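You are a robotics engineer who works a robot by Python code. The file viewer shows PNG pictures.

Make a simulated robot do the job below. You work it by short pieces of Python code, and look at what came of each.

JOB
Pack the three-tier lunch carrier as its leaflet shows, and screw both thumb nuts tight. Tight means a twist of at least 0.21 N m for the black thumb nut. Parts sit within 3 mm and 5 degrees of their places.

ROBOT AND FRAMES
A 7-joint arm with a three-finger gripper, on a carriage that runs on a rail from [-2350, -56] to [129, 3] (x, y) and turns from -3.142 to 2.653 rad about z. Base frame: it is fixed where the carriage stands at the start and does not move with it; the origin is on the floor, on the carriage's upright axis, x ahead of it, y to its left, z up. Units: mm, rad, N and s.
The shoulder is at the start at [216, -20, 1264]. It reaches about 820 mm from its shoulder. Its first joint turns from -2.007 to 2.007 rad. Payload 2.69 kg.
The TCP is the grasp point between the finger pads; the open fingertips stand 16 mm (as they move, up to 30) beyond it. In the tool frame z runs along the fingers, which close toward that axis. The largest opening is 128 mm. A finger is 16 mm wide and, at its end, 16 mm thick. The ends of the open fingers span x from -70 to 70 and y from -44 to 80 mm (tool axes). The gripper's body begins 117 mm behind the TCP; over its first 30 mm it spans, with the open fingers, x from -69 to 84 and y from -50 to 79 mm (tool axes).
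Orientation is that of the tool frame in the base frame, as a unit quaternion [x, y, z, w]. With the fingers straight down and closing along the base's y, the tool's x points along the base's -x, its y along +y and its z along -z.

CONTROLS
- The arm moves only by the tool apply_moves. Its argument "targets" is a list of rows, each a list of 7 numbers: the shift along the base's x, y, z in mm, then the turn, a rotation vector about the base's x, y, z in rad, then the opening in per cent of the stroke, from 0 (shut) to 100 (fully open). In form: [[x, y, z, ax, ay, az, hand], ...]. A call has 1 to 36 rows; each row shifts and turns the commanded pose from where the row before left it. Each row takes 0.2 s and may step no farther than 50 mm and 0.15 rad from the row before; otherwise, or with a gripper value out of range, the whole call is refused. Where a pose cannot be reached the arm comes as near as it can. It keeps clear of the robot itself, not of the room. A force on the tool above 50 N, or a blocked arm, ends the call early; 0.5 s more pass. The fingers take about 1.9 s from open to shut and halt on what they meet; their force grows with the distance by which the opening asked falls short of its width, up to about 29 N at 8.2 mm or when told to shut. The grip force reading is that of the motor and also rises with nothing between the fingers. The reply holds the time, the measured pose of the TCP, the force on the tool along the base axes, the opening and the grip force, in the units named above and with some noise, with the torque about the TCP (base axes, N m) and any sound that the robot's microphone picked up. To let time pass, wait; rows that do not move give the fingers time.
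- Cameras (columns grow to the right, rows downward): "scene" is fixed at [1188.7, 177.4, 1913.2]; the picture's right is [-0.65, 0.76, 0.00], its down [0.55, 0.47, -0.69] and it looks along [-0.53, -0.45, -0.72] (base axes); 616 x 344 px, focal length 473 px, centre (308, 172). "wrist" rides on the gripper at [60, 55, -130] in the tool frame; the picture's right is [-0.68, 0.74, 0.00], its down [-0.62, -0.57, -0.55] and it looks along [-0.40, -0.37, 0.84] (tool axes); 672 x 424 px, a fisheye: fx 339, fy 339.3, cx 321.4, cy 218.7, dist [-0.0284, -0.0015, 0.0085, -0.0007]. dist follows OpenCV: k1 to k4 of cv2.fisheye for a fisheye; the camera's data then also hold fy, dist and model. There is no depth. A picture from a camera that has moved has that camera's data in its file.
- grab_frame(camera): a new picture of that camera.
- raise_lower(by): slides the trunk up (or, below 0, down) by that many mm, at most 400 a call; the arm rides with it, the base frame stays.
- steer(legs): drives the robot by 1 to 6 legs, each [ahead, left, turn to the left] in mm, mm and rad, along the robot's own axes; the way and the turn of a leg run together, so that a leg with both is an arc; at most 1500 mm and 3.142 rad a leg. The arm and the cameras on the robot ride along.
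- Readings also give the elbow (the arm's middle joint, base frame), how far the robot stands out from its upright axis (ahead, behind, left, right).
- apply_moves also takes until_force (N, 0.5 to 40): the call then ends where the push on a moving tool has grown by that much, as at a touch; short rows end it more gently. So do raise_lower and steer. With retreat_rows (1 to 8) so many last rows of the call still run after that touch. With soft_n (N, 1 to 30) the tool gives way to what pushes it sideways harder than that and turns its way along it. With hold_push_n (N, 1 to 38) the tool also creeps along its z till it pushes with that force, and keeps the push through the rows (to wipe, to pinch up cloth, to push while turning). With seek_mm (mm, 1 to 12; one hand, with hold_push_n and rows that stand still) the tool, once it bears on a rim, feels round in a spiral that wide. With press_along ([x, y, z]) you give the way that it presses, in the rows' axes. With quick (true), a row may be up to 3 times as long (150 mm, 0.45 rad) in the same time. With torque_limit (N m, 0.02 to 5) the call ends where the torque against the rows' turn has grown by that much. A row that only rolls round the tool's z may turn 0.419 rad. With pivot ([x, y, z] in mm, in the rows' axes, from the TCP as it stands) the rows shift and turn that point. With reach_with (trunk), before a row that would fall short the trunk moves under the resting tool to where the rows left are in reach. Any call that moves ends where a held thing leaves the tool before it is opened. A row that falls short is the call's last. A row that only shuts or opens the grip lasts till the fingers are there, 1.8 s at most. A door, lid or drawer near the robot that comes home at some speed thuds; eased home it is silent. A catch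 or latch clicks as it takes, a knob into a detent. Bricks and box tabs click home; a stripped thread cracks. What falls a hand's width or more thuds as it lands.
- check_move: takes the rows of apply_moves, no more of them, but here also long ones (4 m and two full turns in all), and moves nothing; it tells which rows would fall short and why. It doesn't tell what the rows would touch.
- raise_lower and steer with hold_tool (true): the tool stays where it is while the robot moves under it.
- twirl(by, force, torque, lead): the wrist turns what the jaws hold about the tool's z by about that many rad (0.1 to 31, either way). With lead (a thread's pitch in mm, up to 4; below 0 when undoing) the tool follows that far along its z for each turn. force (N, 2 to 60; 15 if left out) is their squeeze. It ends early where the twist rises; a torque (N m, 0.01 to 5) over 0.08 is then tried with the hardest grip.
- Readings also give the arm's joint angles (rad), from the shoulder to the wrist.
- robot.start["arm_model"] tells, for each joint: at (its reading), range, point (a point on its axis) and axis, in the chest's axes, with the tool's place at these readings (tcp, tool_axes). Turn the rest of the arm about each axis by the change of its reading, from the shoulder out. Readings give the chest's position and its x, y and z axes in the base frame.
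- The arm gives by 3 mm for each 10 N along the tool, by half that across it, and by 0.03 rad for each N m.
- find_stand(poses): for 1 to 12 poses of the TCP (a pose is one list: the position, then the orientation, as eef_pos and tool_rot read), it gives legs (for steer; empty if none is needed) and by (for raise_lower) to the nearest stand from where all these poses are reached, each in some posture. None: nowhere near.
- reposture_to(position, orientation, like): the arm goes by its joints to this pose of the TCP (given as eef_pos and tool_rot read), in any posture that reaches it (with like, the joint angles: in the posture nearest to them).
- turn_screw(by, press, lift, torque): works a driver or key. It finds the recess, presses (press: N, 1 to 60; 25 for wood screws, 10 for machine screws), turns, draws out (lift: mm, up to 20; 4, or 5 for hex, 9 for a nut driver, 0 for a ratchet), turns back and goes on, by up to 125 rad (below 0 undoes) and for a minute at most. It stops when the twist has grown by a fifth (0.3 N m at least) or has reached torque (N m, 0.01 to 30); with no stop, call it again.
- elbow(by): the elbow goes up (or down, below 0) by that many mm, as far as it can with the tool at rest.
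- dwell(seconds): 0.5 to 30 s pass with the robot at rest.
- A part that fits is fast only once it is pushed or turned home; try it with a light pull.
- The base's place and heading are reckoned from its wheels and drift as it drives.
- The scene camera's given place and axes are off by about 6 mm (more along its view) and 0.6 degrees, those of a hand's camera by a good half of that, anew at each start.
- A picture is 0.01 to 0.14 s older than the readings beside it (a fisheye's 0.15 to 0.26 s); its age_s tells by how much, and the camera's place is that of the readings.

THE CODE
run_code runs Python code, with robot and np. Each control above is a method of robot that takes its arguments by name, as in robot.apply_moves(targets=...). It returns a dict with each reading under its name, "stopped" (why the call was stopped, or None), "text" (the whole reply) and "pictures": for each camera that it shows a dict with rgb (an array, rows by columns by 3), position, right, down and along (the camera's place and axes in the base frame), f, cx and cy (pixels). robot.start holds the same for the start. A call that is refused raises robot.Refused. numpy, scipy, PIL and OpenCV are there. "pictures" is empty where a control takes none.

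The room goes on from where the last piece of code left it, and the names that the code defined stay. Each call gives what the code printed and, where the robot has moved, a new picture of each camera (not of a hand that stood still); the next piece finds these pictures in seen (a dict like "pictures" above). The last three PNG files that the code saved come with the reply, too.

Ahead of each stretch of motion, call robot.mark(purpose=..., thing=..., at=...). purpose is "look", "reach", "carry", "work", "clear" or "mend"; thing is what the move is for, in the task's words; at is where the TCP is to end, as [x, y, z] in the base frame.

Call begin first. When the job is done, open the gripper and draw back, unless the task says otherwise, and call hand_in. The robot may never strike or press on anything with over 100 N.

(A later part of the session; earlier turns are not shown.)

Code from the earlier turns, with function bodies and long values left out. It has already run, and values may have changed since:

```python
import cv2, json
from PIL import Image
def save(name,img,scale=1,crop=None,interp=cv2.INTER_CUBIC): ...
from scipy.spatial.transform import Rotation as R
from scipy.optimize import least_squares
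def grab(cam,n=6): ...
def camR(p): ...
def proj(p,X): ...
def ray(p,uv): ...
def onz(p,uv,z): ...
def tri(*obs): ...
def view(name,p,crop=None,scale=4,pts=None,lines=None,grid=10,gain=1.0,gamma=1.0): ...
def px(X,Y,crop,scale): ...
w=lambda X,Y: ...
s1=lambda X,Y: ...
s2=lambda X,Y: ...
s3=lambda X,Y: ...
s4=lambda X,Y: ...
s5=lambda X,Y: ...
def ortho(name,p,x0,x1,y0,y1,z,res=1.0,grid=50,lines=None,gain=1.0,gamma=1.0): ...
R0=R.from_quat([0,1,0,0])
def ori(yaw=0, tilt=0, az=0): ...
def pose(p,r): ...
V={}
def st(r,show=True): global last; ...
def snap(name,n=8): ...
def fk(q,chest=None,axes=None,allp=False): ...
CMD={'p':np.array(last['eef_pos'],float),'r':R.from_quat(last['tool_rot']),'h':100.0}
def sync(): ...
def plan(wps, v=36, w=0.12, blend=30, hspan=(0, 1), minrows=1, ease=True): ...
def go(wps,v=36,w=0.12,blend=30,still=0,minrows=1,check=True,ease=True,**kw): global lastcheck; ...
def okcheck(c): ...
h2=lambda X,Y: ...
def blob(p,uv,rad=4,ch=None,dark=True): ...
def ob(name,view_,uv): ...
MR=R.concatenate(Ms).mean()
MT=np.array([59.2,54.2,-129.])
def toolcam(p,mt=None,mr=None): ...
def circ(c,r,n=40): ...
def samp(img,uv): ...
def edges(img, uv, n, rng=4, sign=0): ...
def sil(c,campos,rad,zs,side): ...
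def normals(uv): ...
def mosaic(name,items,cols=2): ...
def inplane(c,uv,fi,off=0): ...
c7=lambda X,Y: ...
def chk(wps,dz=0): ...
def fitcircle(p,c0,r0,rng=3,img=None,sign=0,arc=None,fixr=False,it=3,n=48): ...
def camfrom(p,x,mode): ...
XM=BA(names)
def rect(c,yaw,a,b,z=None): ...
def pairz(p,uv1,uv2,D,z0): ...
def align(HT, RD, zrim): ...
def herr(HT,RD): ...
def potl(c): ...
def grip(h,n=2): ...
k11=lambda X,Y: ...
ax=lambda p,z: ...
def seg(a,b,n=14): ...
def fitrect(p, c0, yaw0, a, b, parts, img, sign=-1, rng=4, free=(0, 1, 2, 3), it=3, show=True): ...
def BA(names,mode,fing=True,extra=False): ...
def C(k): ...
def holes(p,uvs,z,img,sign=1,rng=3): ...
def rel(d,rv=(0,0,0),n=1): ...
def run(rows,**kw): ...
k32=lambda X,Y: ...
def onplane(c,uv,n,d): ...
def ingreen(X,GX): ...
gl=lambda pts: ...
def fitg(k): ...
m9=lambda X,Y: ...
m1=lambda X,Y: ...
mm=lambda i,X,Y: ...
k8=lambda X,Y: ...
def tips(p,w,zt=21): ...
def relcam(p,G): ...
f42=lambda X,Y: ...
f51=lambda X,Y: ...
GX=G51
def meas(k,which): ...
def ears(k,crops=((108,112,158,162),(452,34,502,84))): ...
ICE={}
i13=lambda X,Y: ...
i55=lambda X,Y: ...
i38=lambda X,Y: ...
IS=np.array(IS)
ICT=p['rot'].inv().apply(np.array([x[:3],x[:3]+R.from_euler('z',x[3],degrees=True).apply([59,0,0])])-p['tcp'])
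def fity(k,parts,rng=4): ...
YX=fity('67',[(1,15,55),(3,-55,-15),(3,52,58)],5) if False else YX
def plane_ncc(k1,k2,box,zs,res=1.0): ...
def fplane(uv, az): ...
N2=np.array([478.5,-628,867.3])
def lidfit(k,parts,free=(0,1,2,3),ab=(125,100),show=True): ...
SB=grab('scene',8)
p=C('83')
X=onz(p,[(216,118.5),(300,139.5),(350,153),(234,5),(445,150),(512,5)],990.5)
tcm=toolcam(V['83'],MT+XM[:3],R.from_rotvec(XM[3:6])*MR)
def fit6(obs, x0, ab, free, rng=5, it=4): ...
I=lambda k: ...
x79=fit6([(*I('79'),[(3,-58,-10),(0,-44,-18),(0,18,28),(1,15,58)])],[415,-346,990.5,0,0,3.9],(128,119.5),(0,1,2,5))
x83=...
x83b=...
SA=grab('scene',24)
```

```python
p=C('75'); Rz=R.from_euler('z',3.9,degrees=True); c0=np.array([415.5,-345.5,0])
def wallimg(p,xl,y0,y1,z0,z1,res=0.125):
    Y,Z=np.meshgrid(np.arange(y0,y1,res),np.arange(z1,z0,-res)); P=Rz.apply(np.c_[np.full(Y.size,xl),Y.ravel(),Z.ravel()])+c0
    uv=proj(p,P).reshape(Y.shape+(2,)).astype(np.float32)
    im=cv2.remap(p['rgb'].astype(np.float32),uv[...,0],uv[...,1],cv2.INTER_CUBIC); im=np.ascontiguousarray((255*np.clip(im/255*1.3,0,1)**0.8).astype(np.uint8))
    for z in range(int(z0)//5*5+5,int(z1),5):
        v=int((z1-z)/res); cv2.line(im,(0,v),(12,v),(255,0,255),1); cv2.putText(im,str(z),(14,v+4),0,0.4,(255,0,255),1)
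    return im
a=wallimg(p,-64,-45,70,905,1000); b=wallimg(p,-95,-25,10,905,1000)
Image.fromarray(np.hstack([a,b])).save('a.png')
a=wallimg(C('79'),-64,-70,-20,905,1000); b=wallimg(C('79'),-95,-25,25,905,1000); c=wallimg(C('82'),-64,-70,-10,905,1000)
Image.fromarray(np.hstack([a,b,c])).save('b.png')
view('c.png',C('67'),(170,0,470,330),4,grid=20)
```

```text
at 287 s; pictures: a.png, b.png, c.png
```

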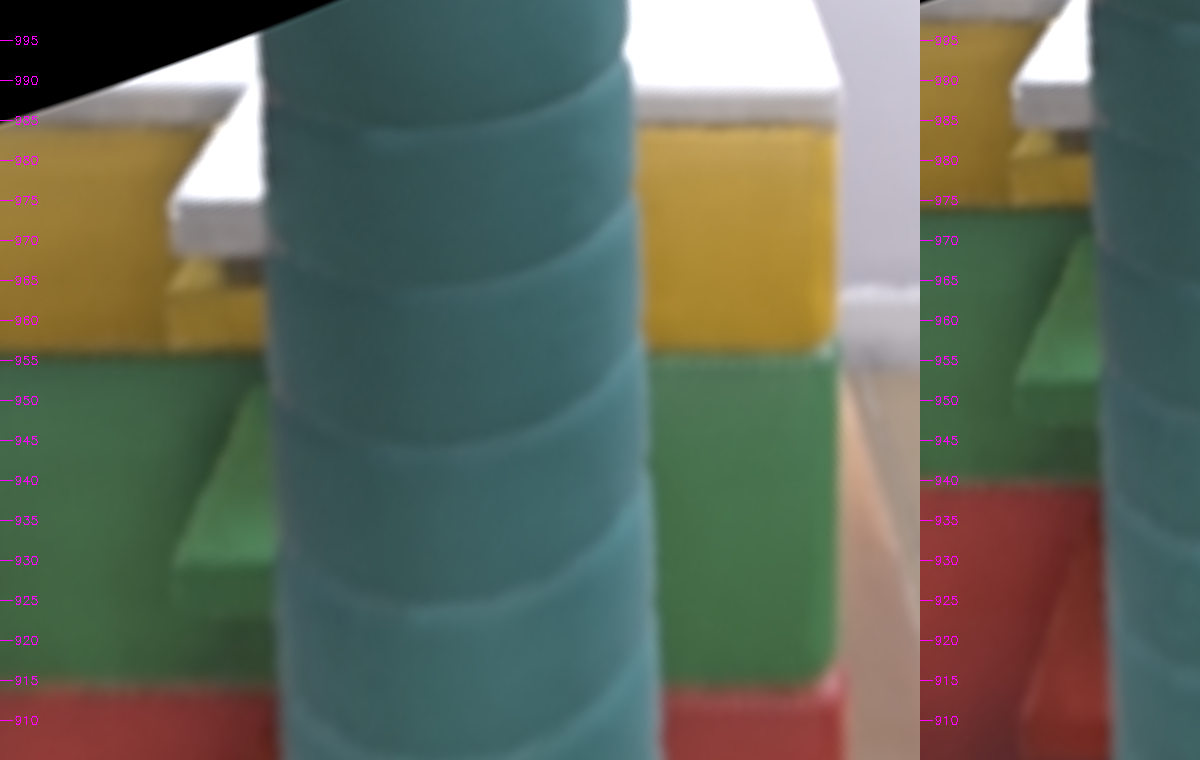

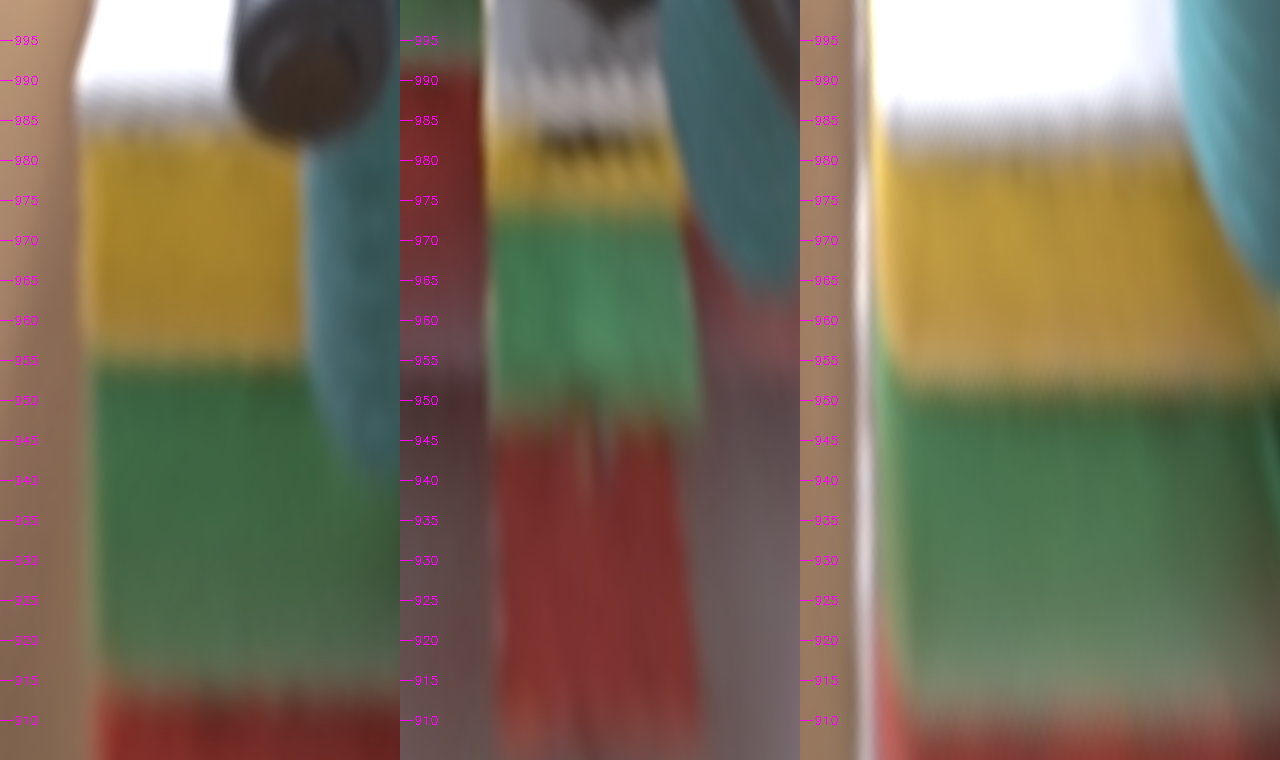

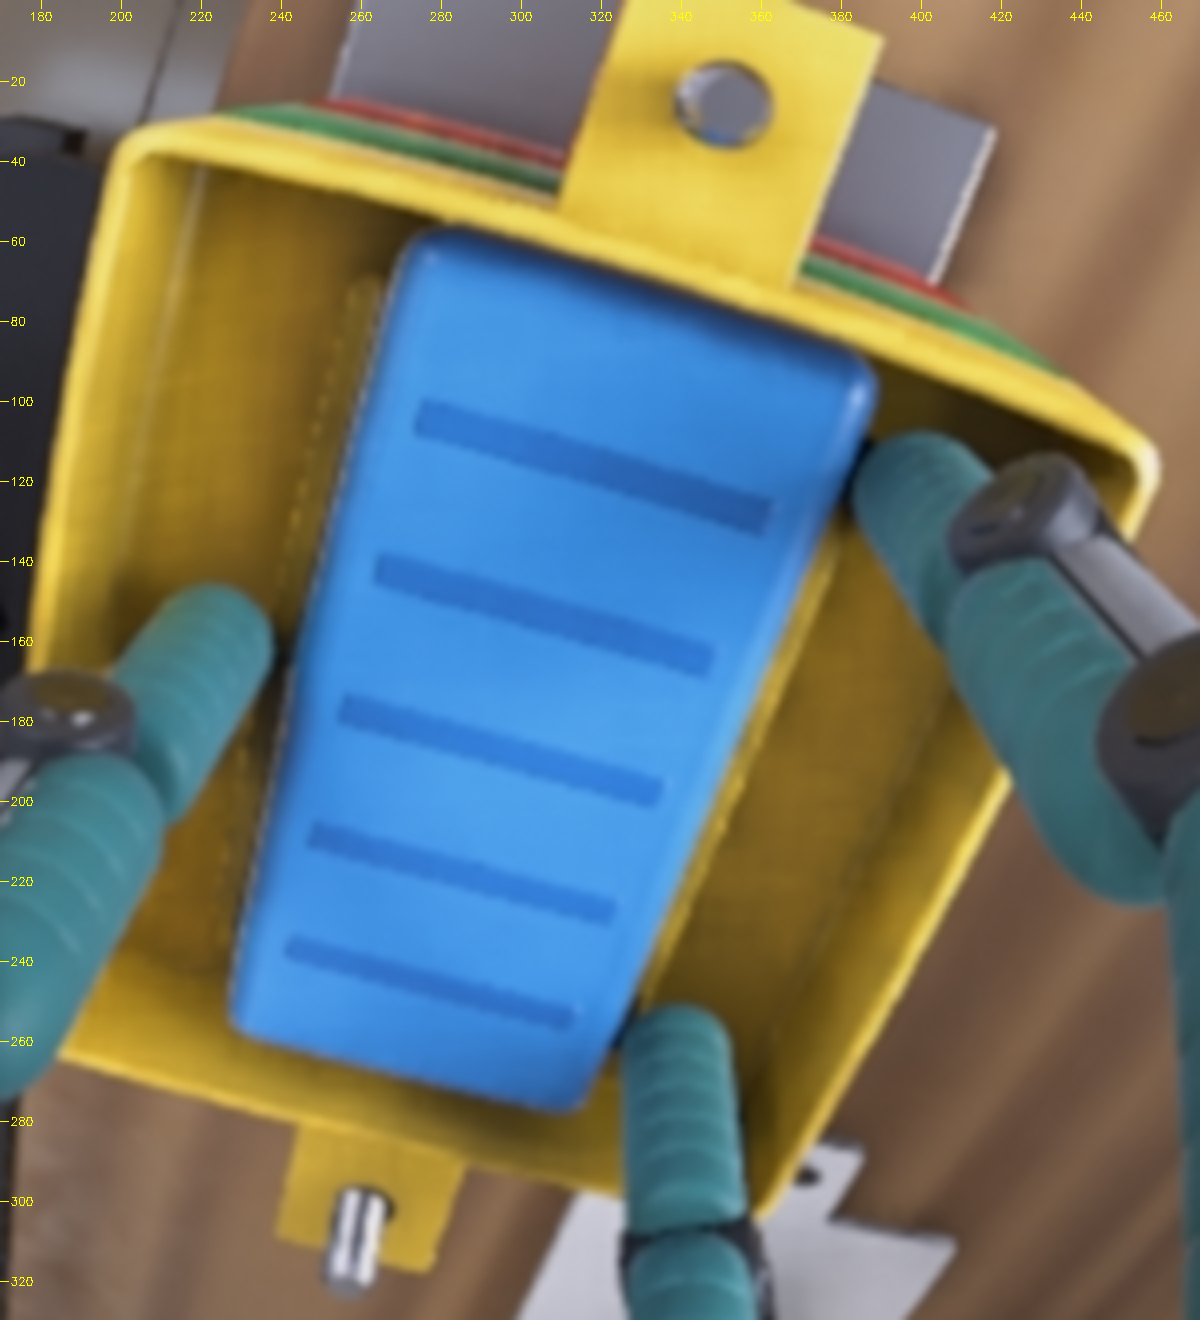

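```python
sync(); CMD['h']=26.0
robot.mark(purpose='mend',thing='first black thumb nut',at=[333.2,-351,1026])
r=run([[0,0.1,1.0,0,0,0,40.],[0,0.1,1.0,0,0,-0.15,32.],[0,0,0,0,0,-0.3,26.],[0,0,0,0,0,-0.3,26.],[0,0,0,0,0,-0.25,26.]]+rel([0,0,0],[0,0,-1.45],n=7),torque_limit=0.15)
snap('84'); p=C('84'); print(p['tcp'],r["joints allow a turn about the tool's z of"])
```

```text
stopped: None | pos [332.7, -350.6, 1025.6] rot [0.791, -0.611, 0.005, -0.003] F [0.2, 1.0, 0.2] M [-0.02, 0.0, 0.01] w 33.5 ff 0.0 q [-0.482, 1.122, 0.031, 2.197, -0.271, 1.066, 2.656] {}
[ 332.004 -351.192 1025.941] [0.349, -6.283]
at 290 s; pictures: scene, wrist
```

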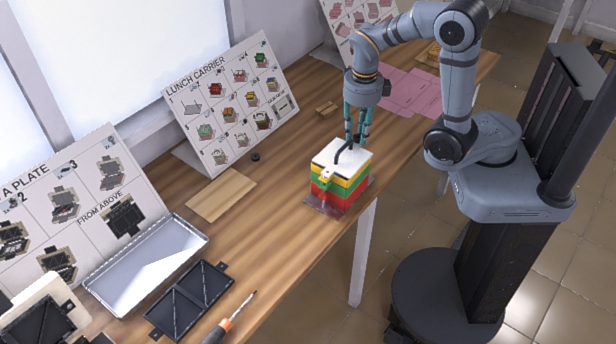

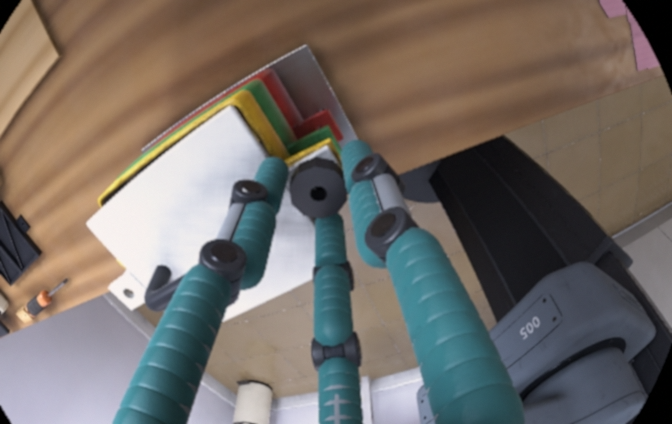

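```python
tcm=toolcam(V['84'],MT+XM[:3],R.from_rotvec(XM[3:6])*MR)
for z in (17,18.5,20):
    c,r_,e=fitcircle(tcm,np.array([0,0,z]),3.9); print(c,r_,p['rot'].apply(c-[-0.39,-0.13,z]),p['tcp']+p['rot'].apply(c))
x84=fit6([(*I('84'),[(3,-58,58),(0,-56,-18),(2,-56,-32),(1,5,55)])],x83[:6],(128,119.5),(0,1,2,3,4,5),rng=6)
print(R.from_euler('xyz',x84[3:6],degrees=True).apply([[-82,0,0],[82,0,0]])+x84[:3])
view('b.png',p,(70,40,380,330),4,gamma=0.9,grid=20)
```

```text
[ 0.206 -0.714 17.   ] 3.977072411807212 [ 0.715 -0.43   0.009] [ 332.952 -351.223 1008.951]
[-0.398 -1.292 18.5  ] 4.017915959538309 [1.122 0.3   0.013] [ 333.378 -350.494 1007.456]
[-1.003 -1.868 20.   ] 4.058222101175928 [1.527 1.031 0.018] [ 333.801 -349.765 1005.96 ]
[ 415.822 -342.414  987.442    1.868  -17.006    6.361  128.     119.5  ] res 0.65 [np.float64(0.76)]
[[ 337.891 -351.102  963.459]
 [ 493.754 -333.726 1011.425]]
at 290 s; pictures: b.png
```

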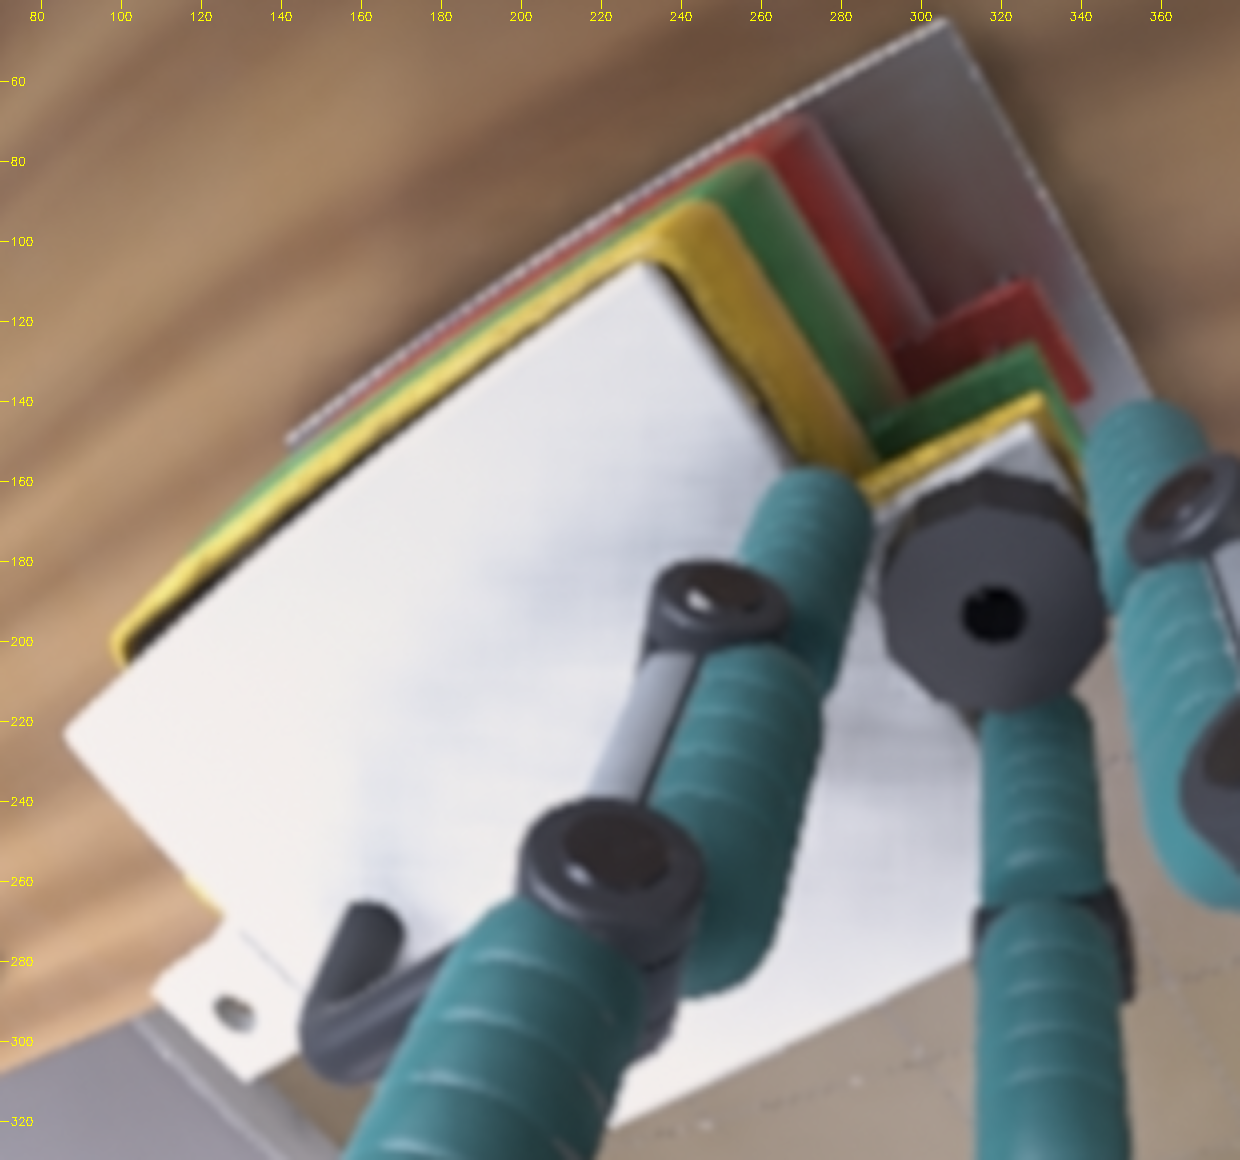

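```python
r=run([[1.4,0.55,0,0.002,0.0105,0,26.],[0,0,0,0,0,0,0.]]+[[0,0,0.02,0,0,0.1,0.],[0,0,0.04,0,0,0.2,0.]]+[[0,0,0.0715,0,0,0.36,0.]]*14+[[0,0,0.04,0,0,0.2,0.]]+[[0,0,0,0,0,0,0.]]*2,torque_limit=0.9)
snap('85'); p=C('85'); print(p['tcp'],r.get('mean force'),r.get("joints allow a turn about the tool's z of"))
SC=grab('scene',16)
mosaic('a.png',[(SA,(305,150,355,200),14,dict(grid=5,gamma=1.5)),(SC,(305,150,355,200),14,dict(grid=5,gamma=1.5))])
view('b.png',p,(180,60,420,380),4,gamma=0.9,grid=20)
```

```text
stopped: None | pos [332.4, -350.7, 1026.2] rot [-0.518, 0.855, 0.0, 0.0] F [-5.2, -0.2, 0.6] M [-0.01, -0.06, 0.0] w 29.2 ff 28.8 q [0.29, -0.141, -0.159, 2.398, -0.284, 1.058, -2.382] {}
[ 331.972 -350.698 1026.572] [-4.79, -0.45, -0.07] [5.934, -0.698]
at 295 s; pictures: scene, wrist, a.png, b.png
```

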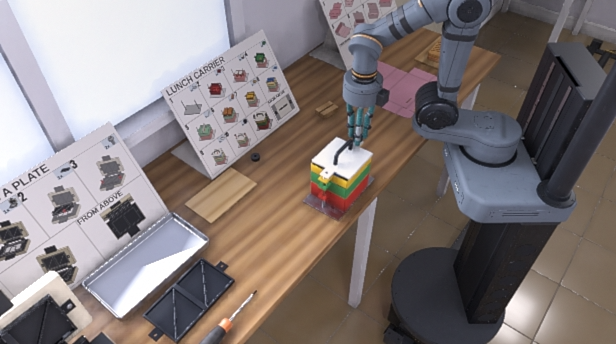

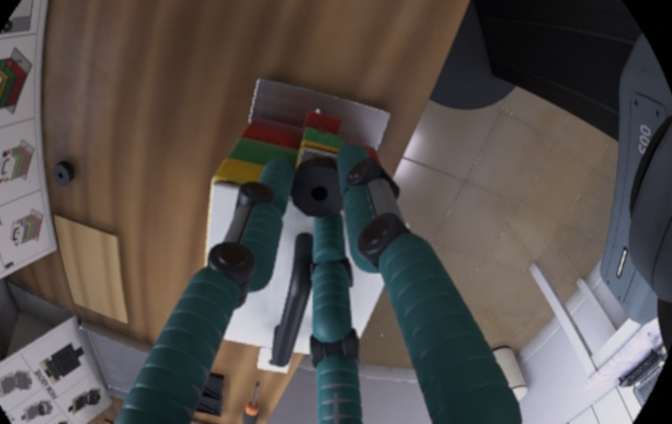

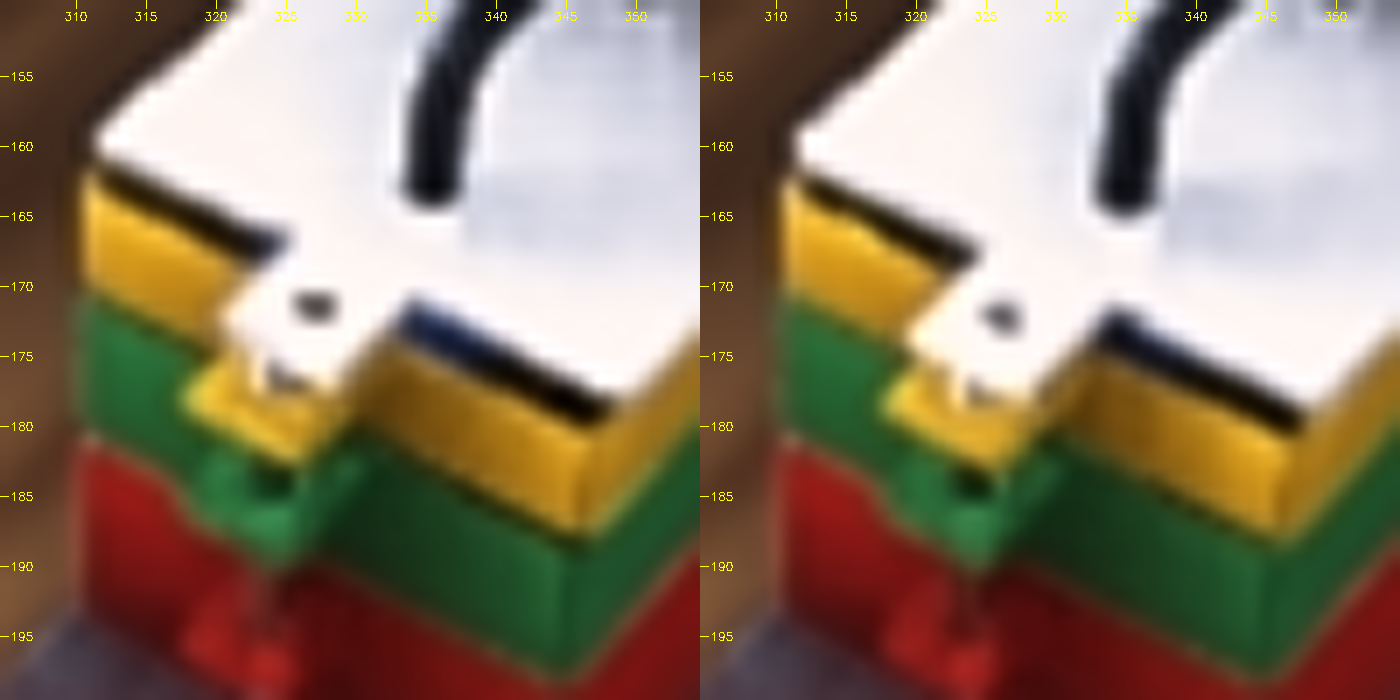

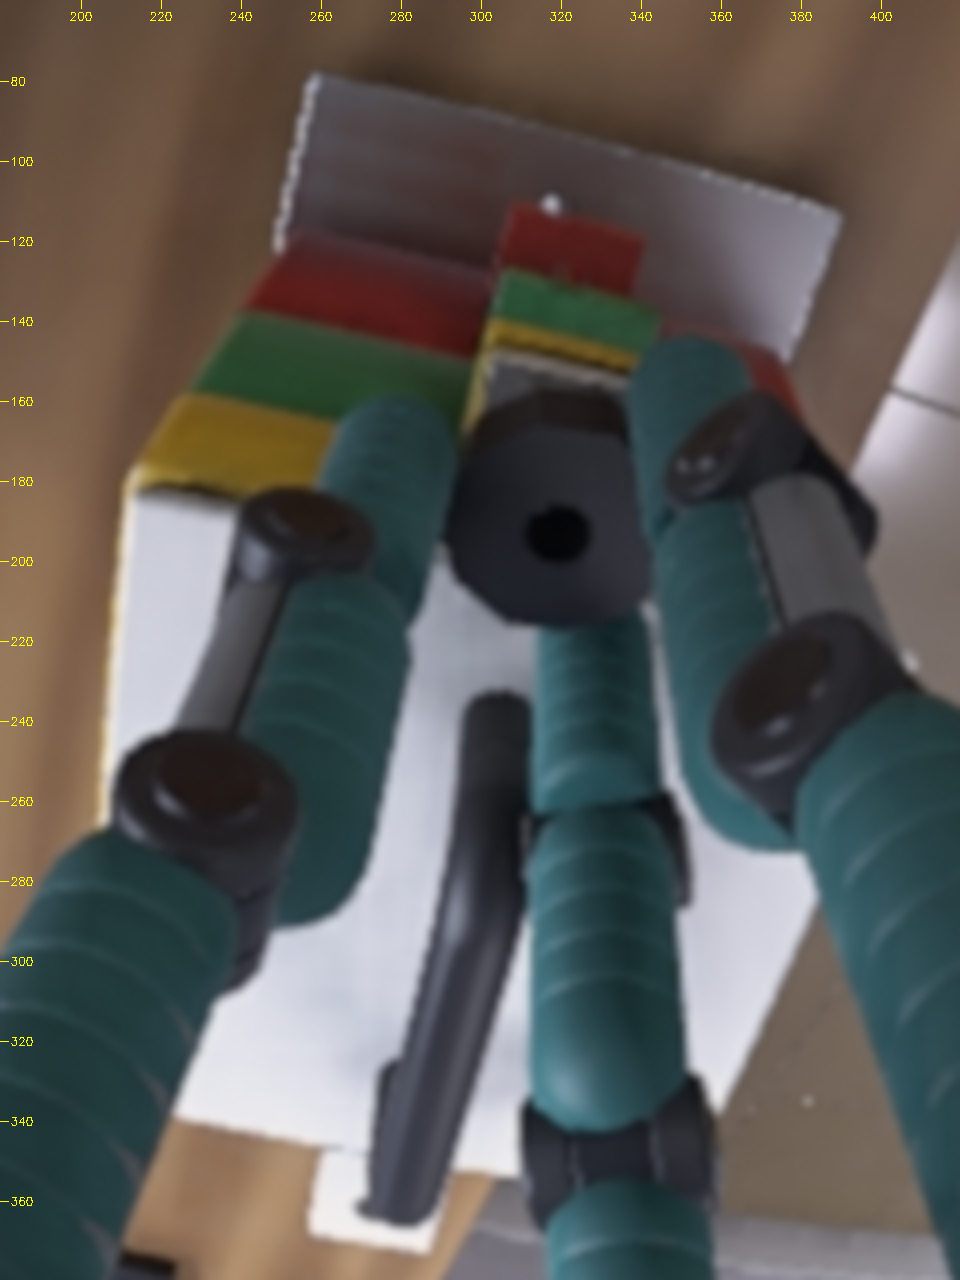

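```python
parts=[(3,-56,-12),(0,-40,-18),(0,18,26),(1,15,56),(2,-56,-46)]
def rep(k,x):
    p=C(k); E=R.from_euler('xyz',x[3:6],degrees=True).apply([[-82,0,0],[-64,0,0],[82,0,0]])+x[:3]; print(k,'ear1,rim,ear2',E.round(1).tolist(),'tcp',p['tcp'],'tcp-rim z',(p['tcp'][2]-E[1,2]).round(2))
for k in ('78','79','80'):
    x=fit6([(*I(k),parts)],[416,-346,990.5,0,0,3.9],(128,119.5),(0,1,2,3,4,5),rng=4); rep(k,x)
x85=fit6([(*I('85'),parts)],[415,-342,995.5,0,-5,5.3],(128,119.5),(0,1,2,3,4,5),rng=5); rep('85',x85)
x82=fit6([(*I('82'),[(3,-58,58),(0,-56,-18),(2,-56,-32),(1,15,55)])],[416,-346,990.5,0,0,3.9],(128,119.5),(0,1,2,3,4,5),rng=5); rep('82',x82)
x84=fit6([(*I('84'),[(3,-58,58),(0,-56,-18),(2,-56,-32),(1,15,55)])],[415.5,-341,997,0,-6.3,6.1],(128,119.5),(0,1,2,3,4,5),rng=6); rep('84',x84)
for k in ('80','82','85'):
    tcm=toolcam(V[k],MT+XM[:3],R.from_rotvec(XM[3:6])*MR); print(k,fitcircle(tcm,np.array([0,0,16.7]),3.9))
```

```text
[ 415.273 -346.858  989.945   -0.113   -0.785    3.768  128.     119.5  ] res 0.1 [np.float64(0.95)]
78 ear1,rim,ear2 [[333.5, -352.2, 988.8], [351.4, -351.1, 989.1], [497.1, -341.5, 991.1]] tcp [ 333.734 -351.017 1034.079] tcp-rim z 45.01
[ 415.215 -346.577  989.922    0.191   -0.947    4.035  128.     119.5  ] res 0.12 [np.float64(0.95)]
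79 ear1,rim,ear2 [[333.4, -352.3, 988.6], [351.4, -351.1, 988.9], [497.0, -340.8, 991.3]] tcp [ 332.516 -349.853 1031.502] tcp-rim z 42.64
[ 415.277 -345.467  990.273    0.133   -0.993    4.129  128.     119.5  ] res 0.15 [np.float64(0.93)]
80 ear1,rim,ear2 [[333.5, -351.4, 988.9], [351.5, -350.1, 989.2], [497.1, -339.6, 991.7]] tcp [ 333.166 -350.259 1029.422] tcp-rim z 40.26
[ 412.914 -341.071  997.011   -0.257   -6.18     6.364  128.     119.5  ] res 0.12 [np.float64(0.9)]
85 ear1,rim,ear2 [[331.9, -350.1, 988.2], [349.7, -348.1, 990.1], [493.9, -332.0, 1005.8]] tcp [ 331.972 -350.698 1026.572] tcp-rim z 36.45
[ 413.653 -346.811  989.712   -0.072   -1.687    3.665  128.     119.5  ] res 0.17 [np.float64(0.99)]
82 ear1,rim,ear2 [[331.9, -352.0, 987.3], [349.8, -350.9, 987.8], [495.4, -341.6, 992.1]] tcp [ 332.762 -350.959 1027.457] tcp-rim z 39.63
[ 419.525 -354.705  972.386   38.058  -47.838    6.184  128.     119.5  ] res 0.45 [np.float64(0.66)]
84 ear1,rim,ear2 [[364.8, -360.6, 911.6], [376.8, -359.3, 924.9], [474.2, -348.8, 1033.2]] tcp [ 332.004 -351.192 1025.941] tcp-rim z 100.99
80 (array([-0.461, -0.183, 16.7  ]), np.float64(4.060206513267397), np.float64(0.034591596791331725))
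82 (array([-0.53 , -0.157, 16.7  ]), np.float64(4.073861459781179), np.float64(0.04861054219076255))
85 (array([ 0.061, -0.112, 16.7  ]), np.float64(3.9932691533732605), np.float64(0.05074699831190088))
at 295 s; pictures: none, as the robot has not moved
```

```python
robot.mark(purpose='mend',thing='lid',at=[332,-350.7,1027])
rows=[[-0.5,0,0.5,0,0,0,78.],[0,0,0,0,0,0,78.]]; CMD['h']=78.
rows+=rel([0,0,0],[0,0,-np.radians(9)],n=3)+rel([0,0,0],[0,0,-np.radians(7.5)],n=15)+rel([0,0,0],n=2)
r=run(rows,torque_limit=0.14)
snap('86'); p=C('86'); print(p['tcp'],r.get('mean force'),(p['rot']*R0.inv()).as_euler('xyz',degrees=True))
SD=grab('scene',16)
mosaic('a.png',[(SB,(305,150,355,200),14,dict(grid=5,gamma=1.5)),(SD,(305,150,355,200),14,dict(grid=5,gamma=1.5))])
view('b.png',p,(180,60,440,380),4,gamma=0.9,grid=20)
```

```text
stopped: None | pos [333.6, -349.1, 1027.0] rot [-0.39, 0.921, 0.001, 0.004] F [-0.8, 0.6, -0.4] M [-0.02, 0.01, 0.04] w 99.7 ff 0.1 q [0.248, -0.065, -0.166, 2.4, -0.279, 1.061, -2.135] {}
[ 333.224 -349.244 1027.285] [-0.44, 1.18, 0.23] [-0.052 -0.35  45.826]
at 301 s; pictures: scene, wrist, a.png, b.png
```

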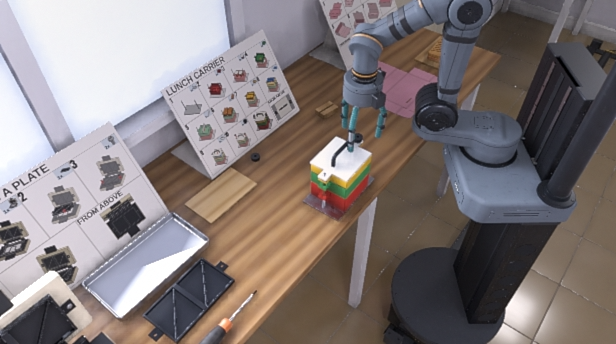

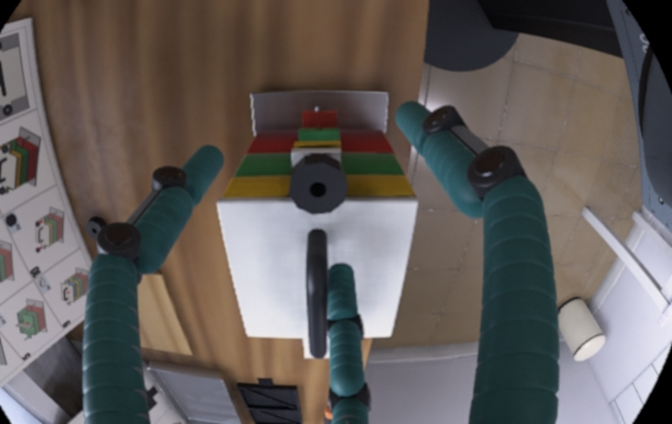

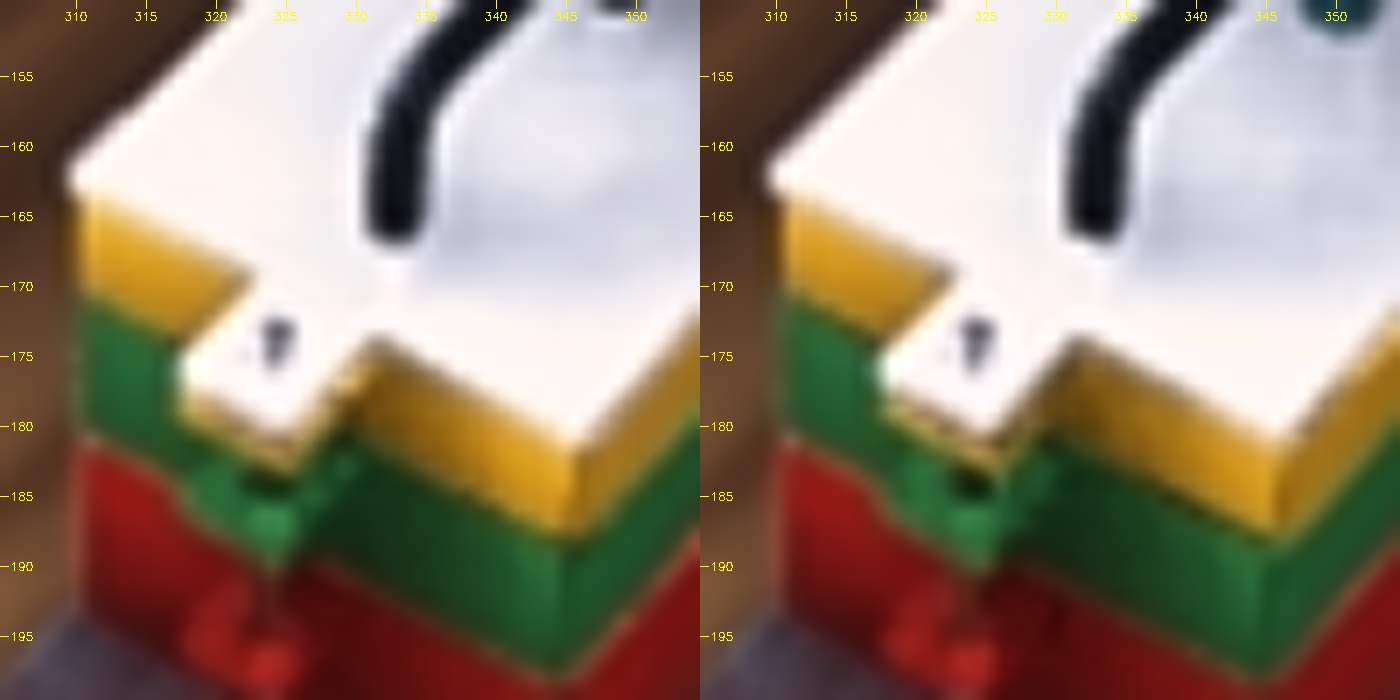

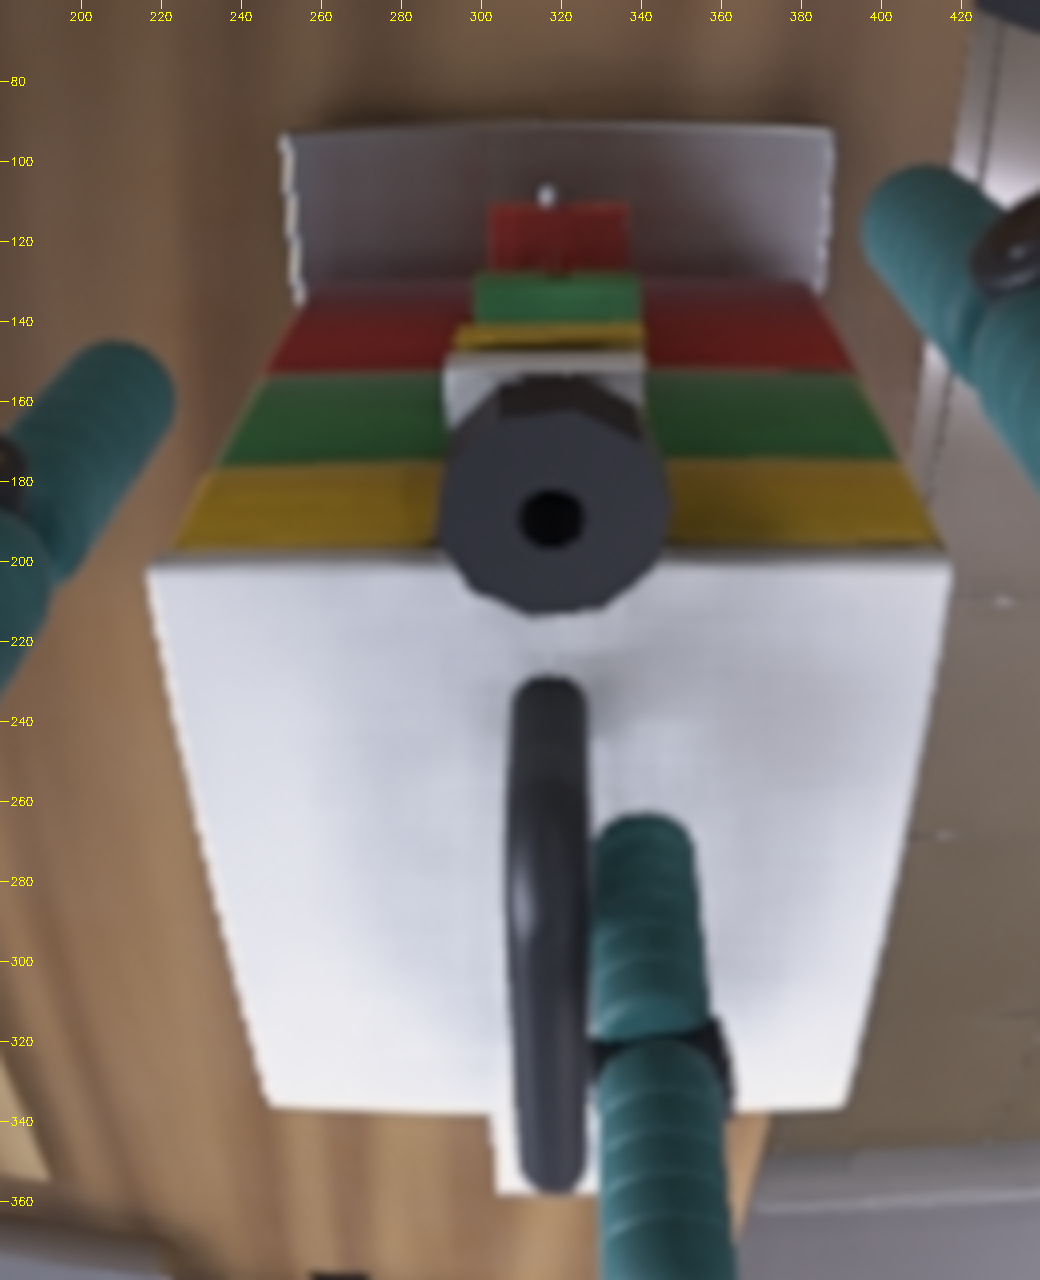

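```python
obs=[]
for k in ('77','79','83','85'):
    q=C(k); c,r_,e=fitcircle(q,N2,3.9,rng=3); print(k,c,r_,e); obs.append((q,proj(q,c)[0]))
print(tri(*obs))
print('leaflet edge',onz(C('77'),[(68.5,220),(67,150),(70,60)],849.5))
sync()
W2=[((336,-349,1085),ori(48),70),((470,-612,1040),ori(8),42),((478.5,-628,930),ori(0),38)]
go(W2,v=38,check='only'); print(chk(W2+[((478.5,-628,883),ori(0))]))
x86=fit6([(*I('86'),[(3,-56,56),(0,-54,-18),(0,42,54),(1,-56,56),(2,-56,-20),(2,20,56)])],[415,-346,990.5,0,0,3.9],(128,119.5),(0,1,2,3,4,5),rng=4); rep('86',x86)
```

```text
77 [ 478.14  -624.381  867.3  ] 6.3956996868306195 0.4683147925314781
79 [ 481.155 -629.332  867.3  ] 3.265918556790638 0.07493675603150862
83 [ 480.436 -627.132  867.3  ] 3.3083971258547895 0.0880076036987476
85 [ 481.023 -628.674  867.3  ] 1.7841307981271326 0.19171268644179884
(array([ 479.689, -626.691,  868.011]), [2.5, 1.53, 0.64, 1.05])
leaflet edge [[ 631.854 -674.482  849.5  ]
 [ 502.78  -670.425  849.5  ]
 [ 373.08  -676.078  849.5  ]]
14 every row is in reach
every row is in reach
[ 413.924 -345.8    990.209    0.201   -0.787    3.966  128.     119.5  ] res 0.11 [np.float64(1.0)]
86 ear1,rim,ear2 [[332.1, -351.5, 989.1], [350.1, -350.2, 989.3], [495.7, -340.1, 991.3]] tcp [ 333.224 -349.244 1027.285] tcp-rim z 37.96
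at 301 s; pictures: scene, wrist
```

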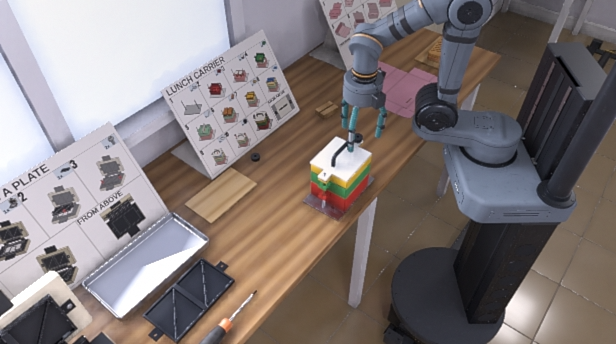

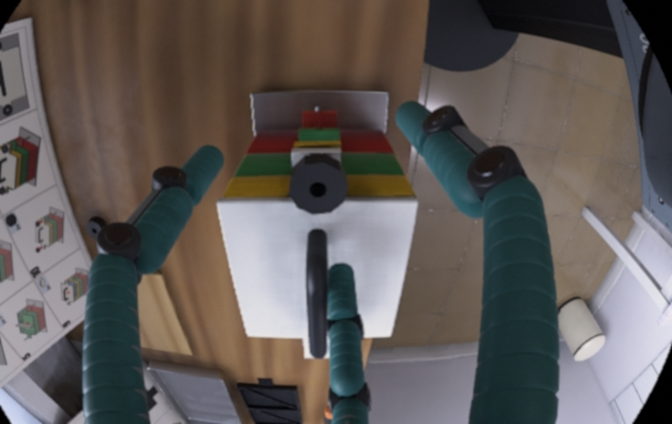

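```python
robot.mark(purpose='reach',thing='second black thumb nut',at=[479,-627.5,883.5])
r=go([((333.6,-348.3,1031),ori(50),78),((336,-350,1094),ori(50),76),((471,-613,1036),ori(8),42),((479,-627.5,930),ori(0),36)],v=36,w=0.12,blend=28,still=2)
snap('87'); p=C('87'); print(p['tcp'],p['eef'])
c,r_,e=fitcircle(p,np.array([479,-627.5,867.5]),3.9,rng=4); print('hole',c,r_,e,'rel tcp',c-p['tcp'])
u=proj(p,c)[0]; view('b.png',p,(u[0]-60,u[1]-55,u[0]+60,u[1]+45),9,lines=[circ(c,15),circ(c,3.9)],gamma=0.6)
SE=grab('scene',16)
mosaic('a.png',[(SB,(300,128,380,225),8,dict(grid=10,gamma=1.2)),(SE,(300,128,380,225),8,dict(grid=10,gamma=1.2))])
```

```text
stopped: None | pos [476.0, -629.7, 929.8] rot [0.003, 1.0, 0.0, -0.003] F [0.5, -0.2, 0.4] M [0.01, 0.0, 0.03] w 45.7 ff 0.1 q [0.187, 0.042, 1.11, 0.695, -0.48, 1.599, -1.56] {}
[ 476.    -630.089  930.037] [ 476.  -629.7  929.8]
hole [ 477.386 -628.798  867.5  ] 3.9382263675362106 0.04710839174162684 rel tcp [  1.386   1.291 -62.537]
at 305 s; pictures: scene, wrist, b.png, a.png
```

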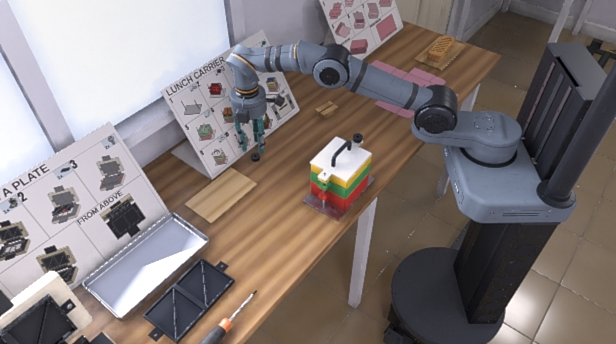

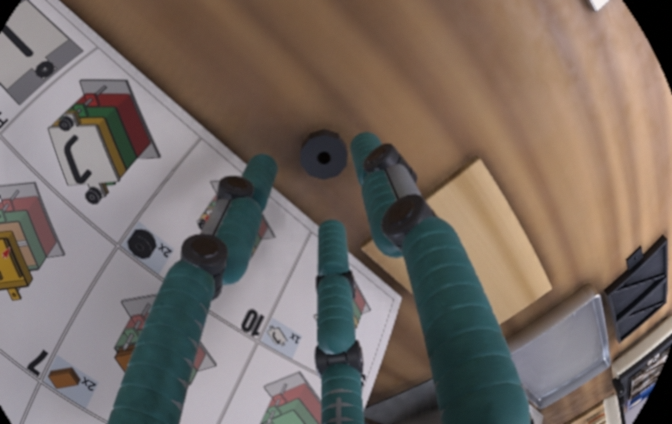

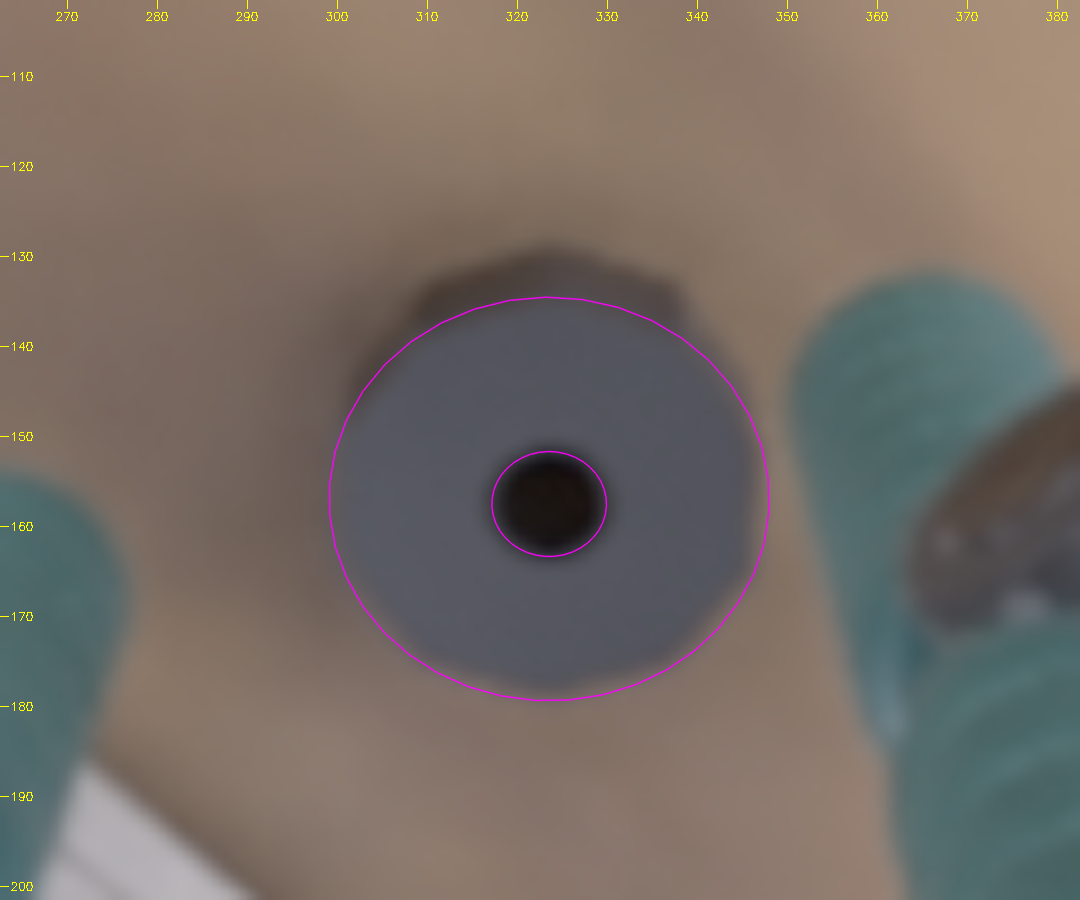

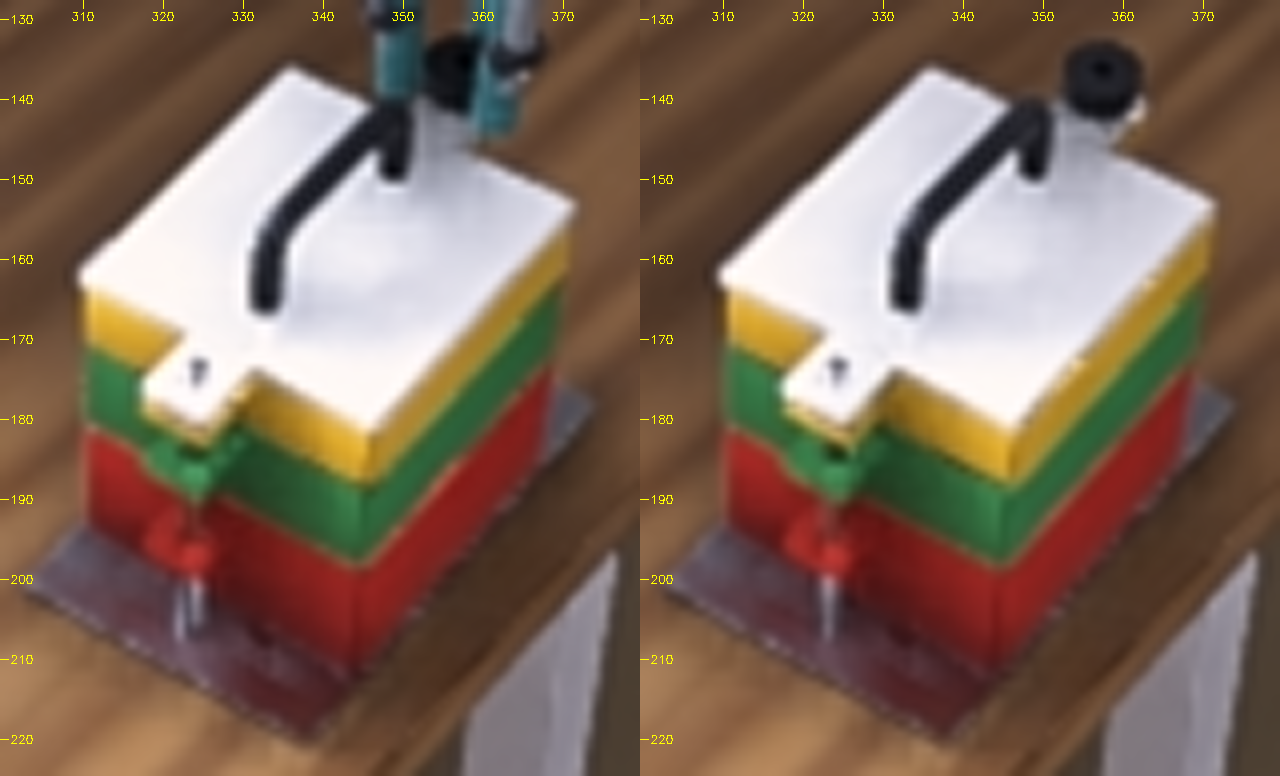

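```python
CMD['r']=R.from_rotvec([0,0.004,0])*CMD['r']; CMD['p']=np.array([476.5,-629.5,930])
tgt=CMD['p']+np.array([1.2,1.4,-46.0])
r=go([(tgt+[0,0,12],ori(6),33),(tgt,ori(6),31)],v=12,w=0.05,blend=5)
r=grip(0,2)
snap('88'); p=C('88'); print(p['tcp'],p['eef'])
tcm=toolcam(V['88'],MT+XM[:3],R.from_rotvec(XM[3:6])*MR); print(fitcircle(tcm,np.array([0,0,16.7]),3.9))
u=proj(tcm,[0,0,15])[0]; view('b.png',tcm,(u[0]-70,u[1]-65,u[0]+70,u[1]+55),6,gamma=0.7)
```

```text
stopped: None | pos [478.8, -627.5, 882.9] rot [-0.05, 0.999, 0.002, -0.002] F [0.4, -0.5, 0.0] M [-0.01, -0.03, 0.01] w 39.8 ff 0.1 q [0.185, 0.042, 1.166, 0.773, -0.412, 1.428, -1.595] {}
stopped: None | pos [479.5, -628.1, 884.1] rot [-0.05, 0.999, 0.002, -0.002] F [0.7, -0.4, -0.7] M [0.02, 0.02, -0.01] w 29.1 ff 29.1 q [0.183, 0.042, 1.162, 0.778, -0.412, 1.424, -1.593] {}
[ 479.033 -627.875  884.319] [ 479.5 -628.1  884.1]
(array([-0.256, -0.298, 16.7  ]), np.float64(4.112439986621868), np.float64(0.031556717472214224))
at 308 s; pictures: scene, wrist, b.png
```

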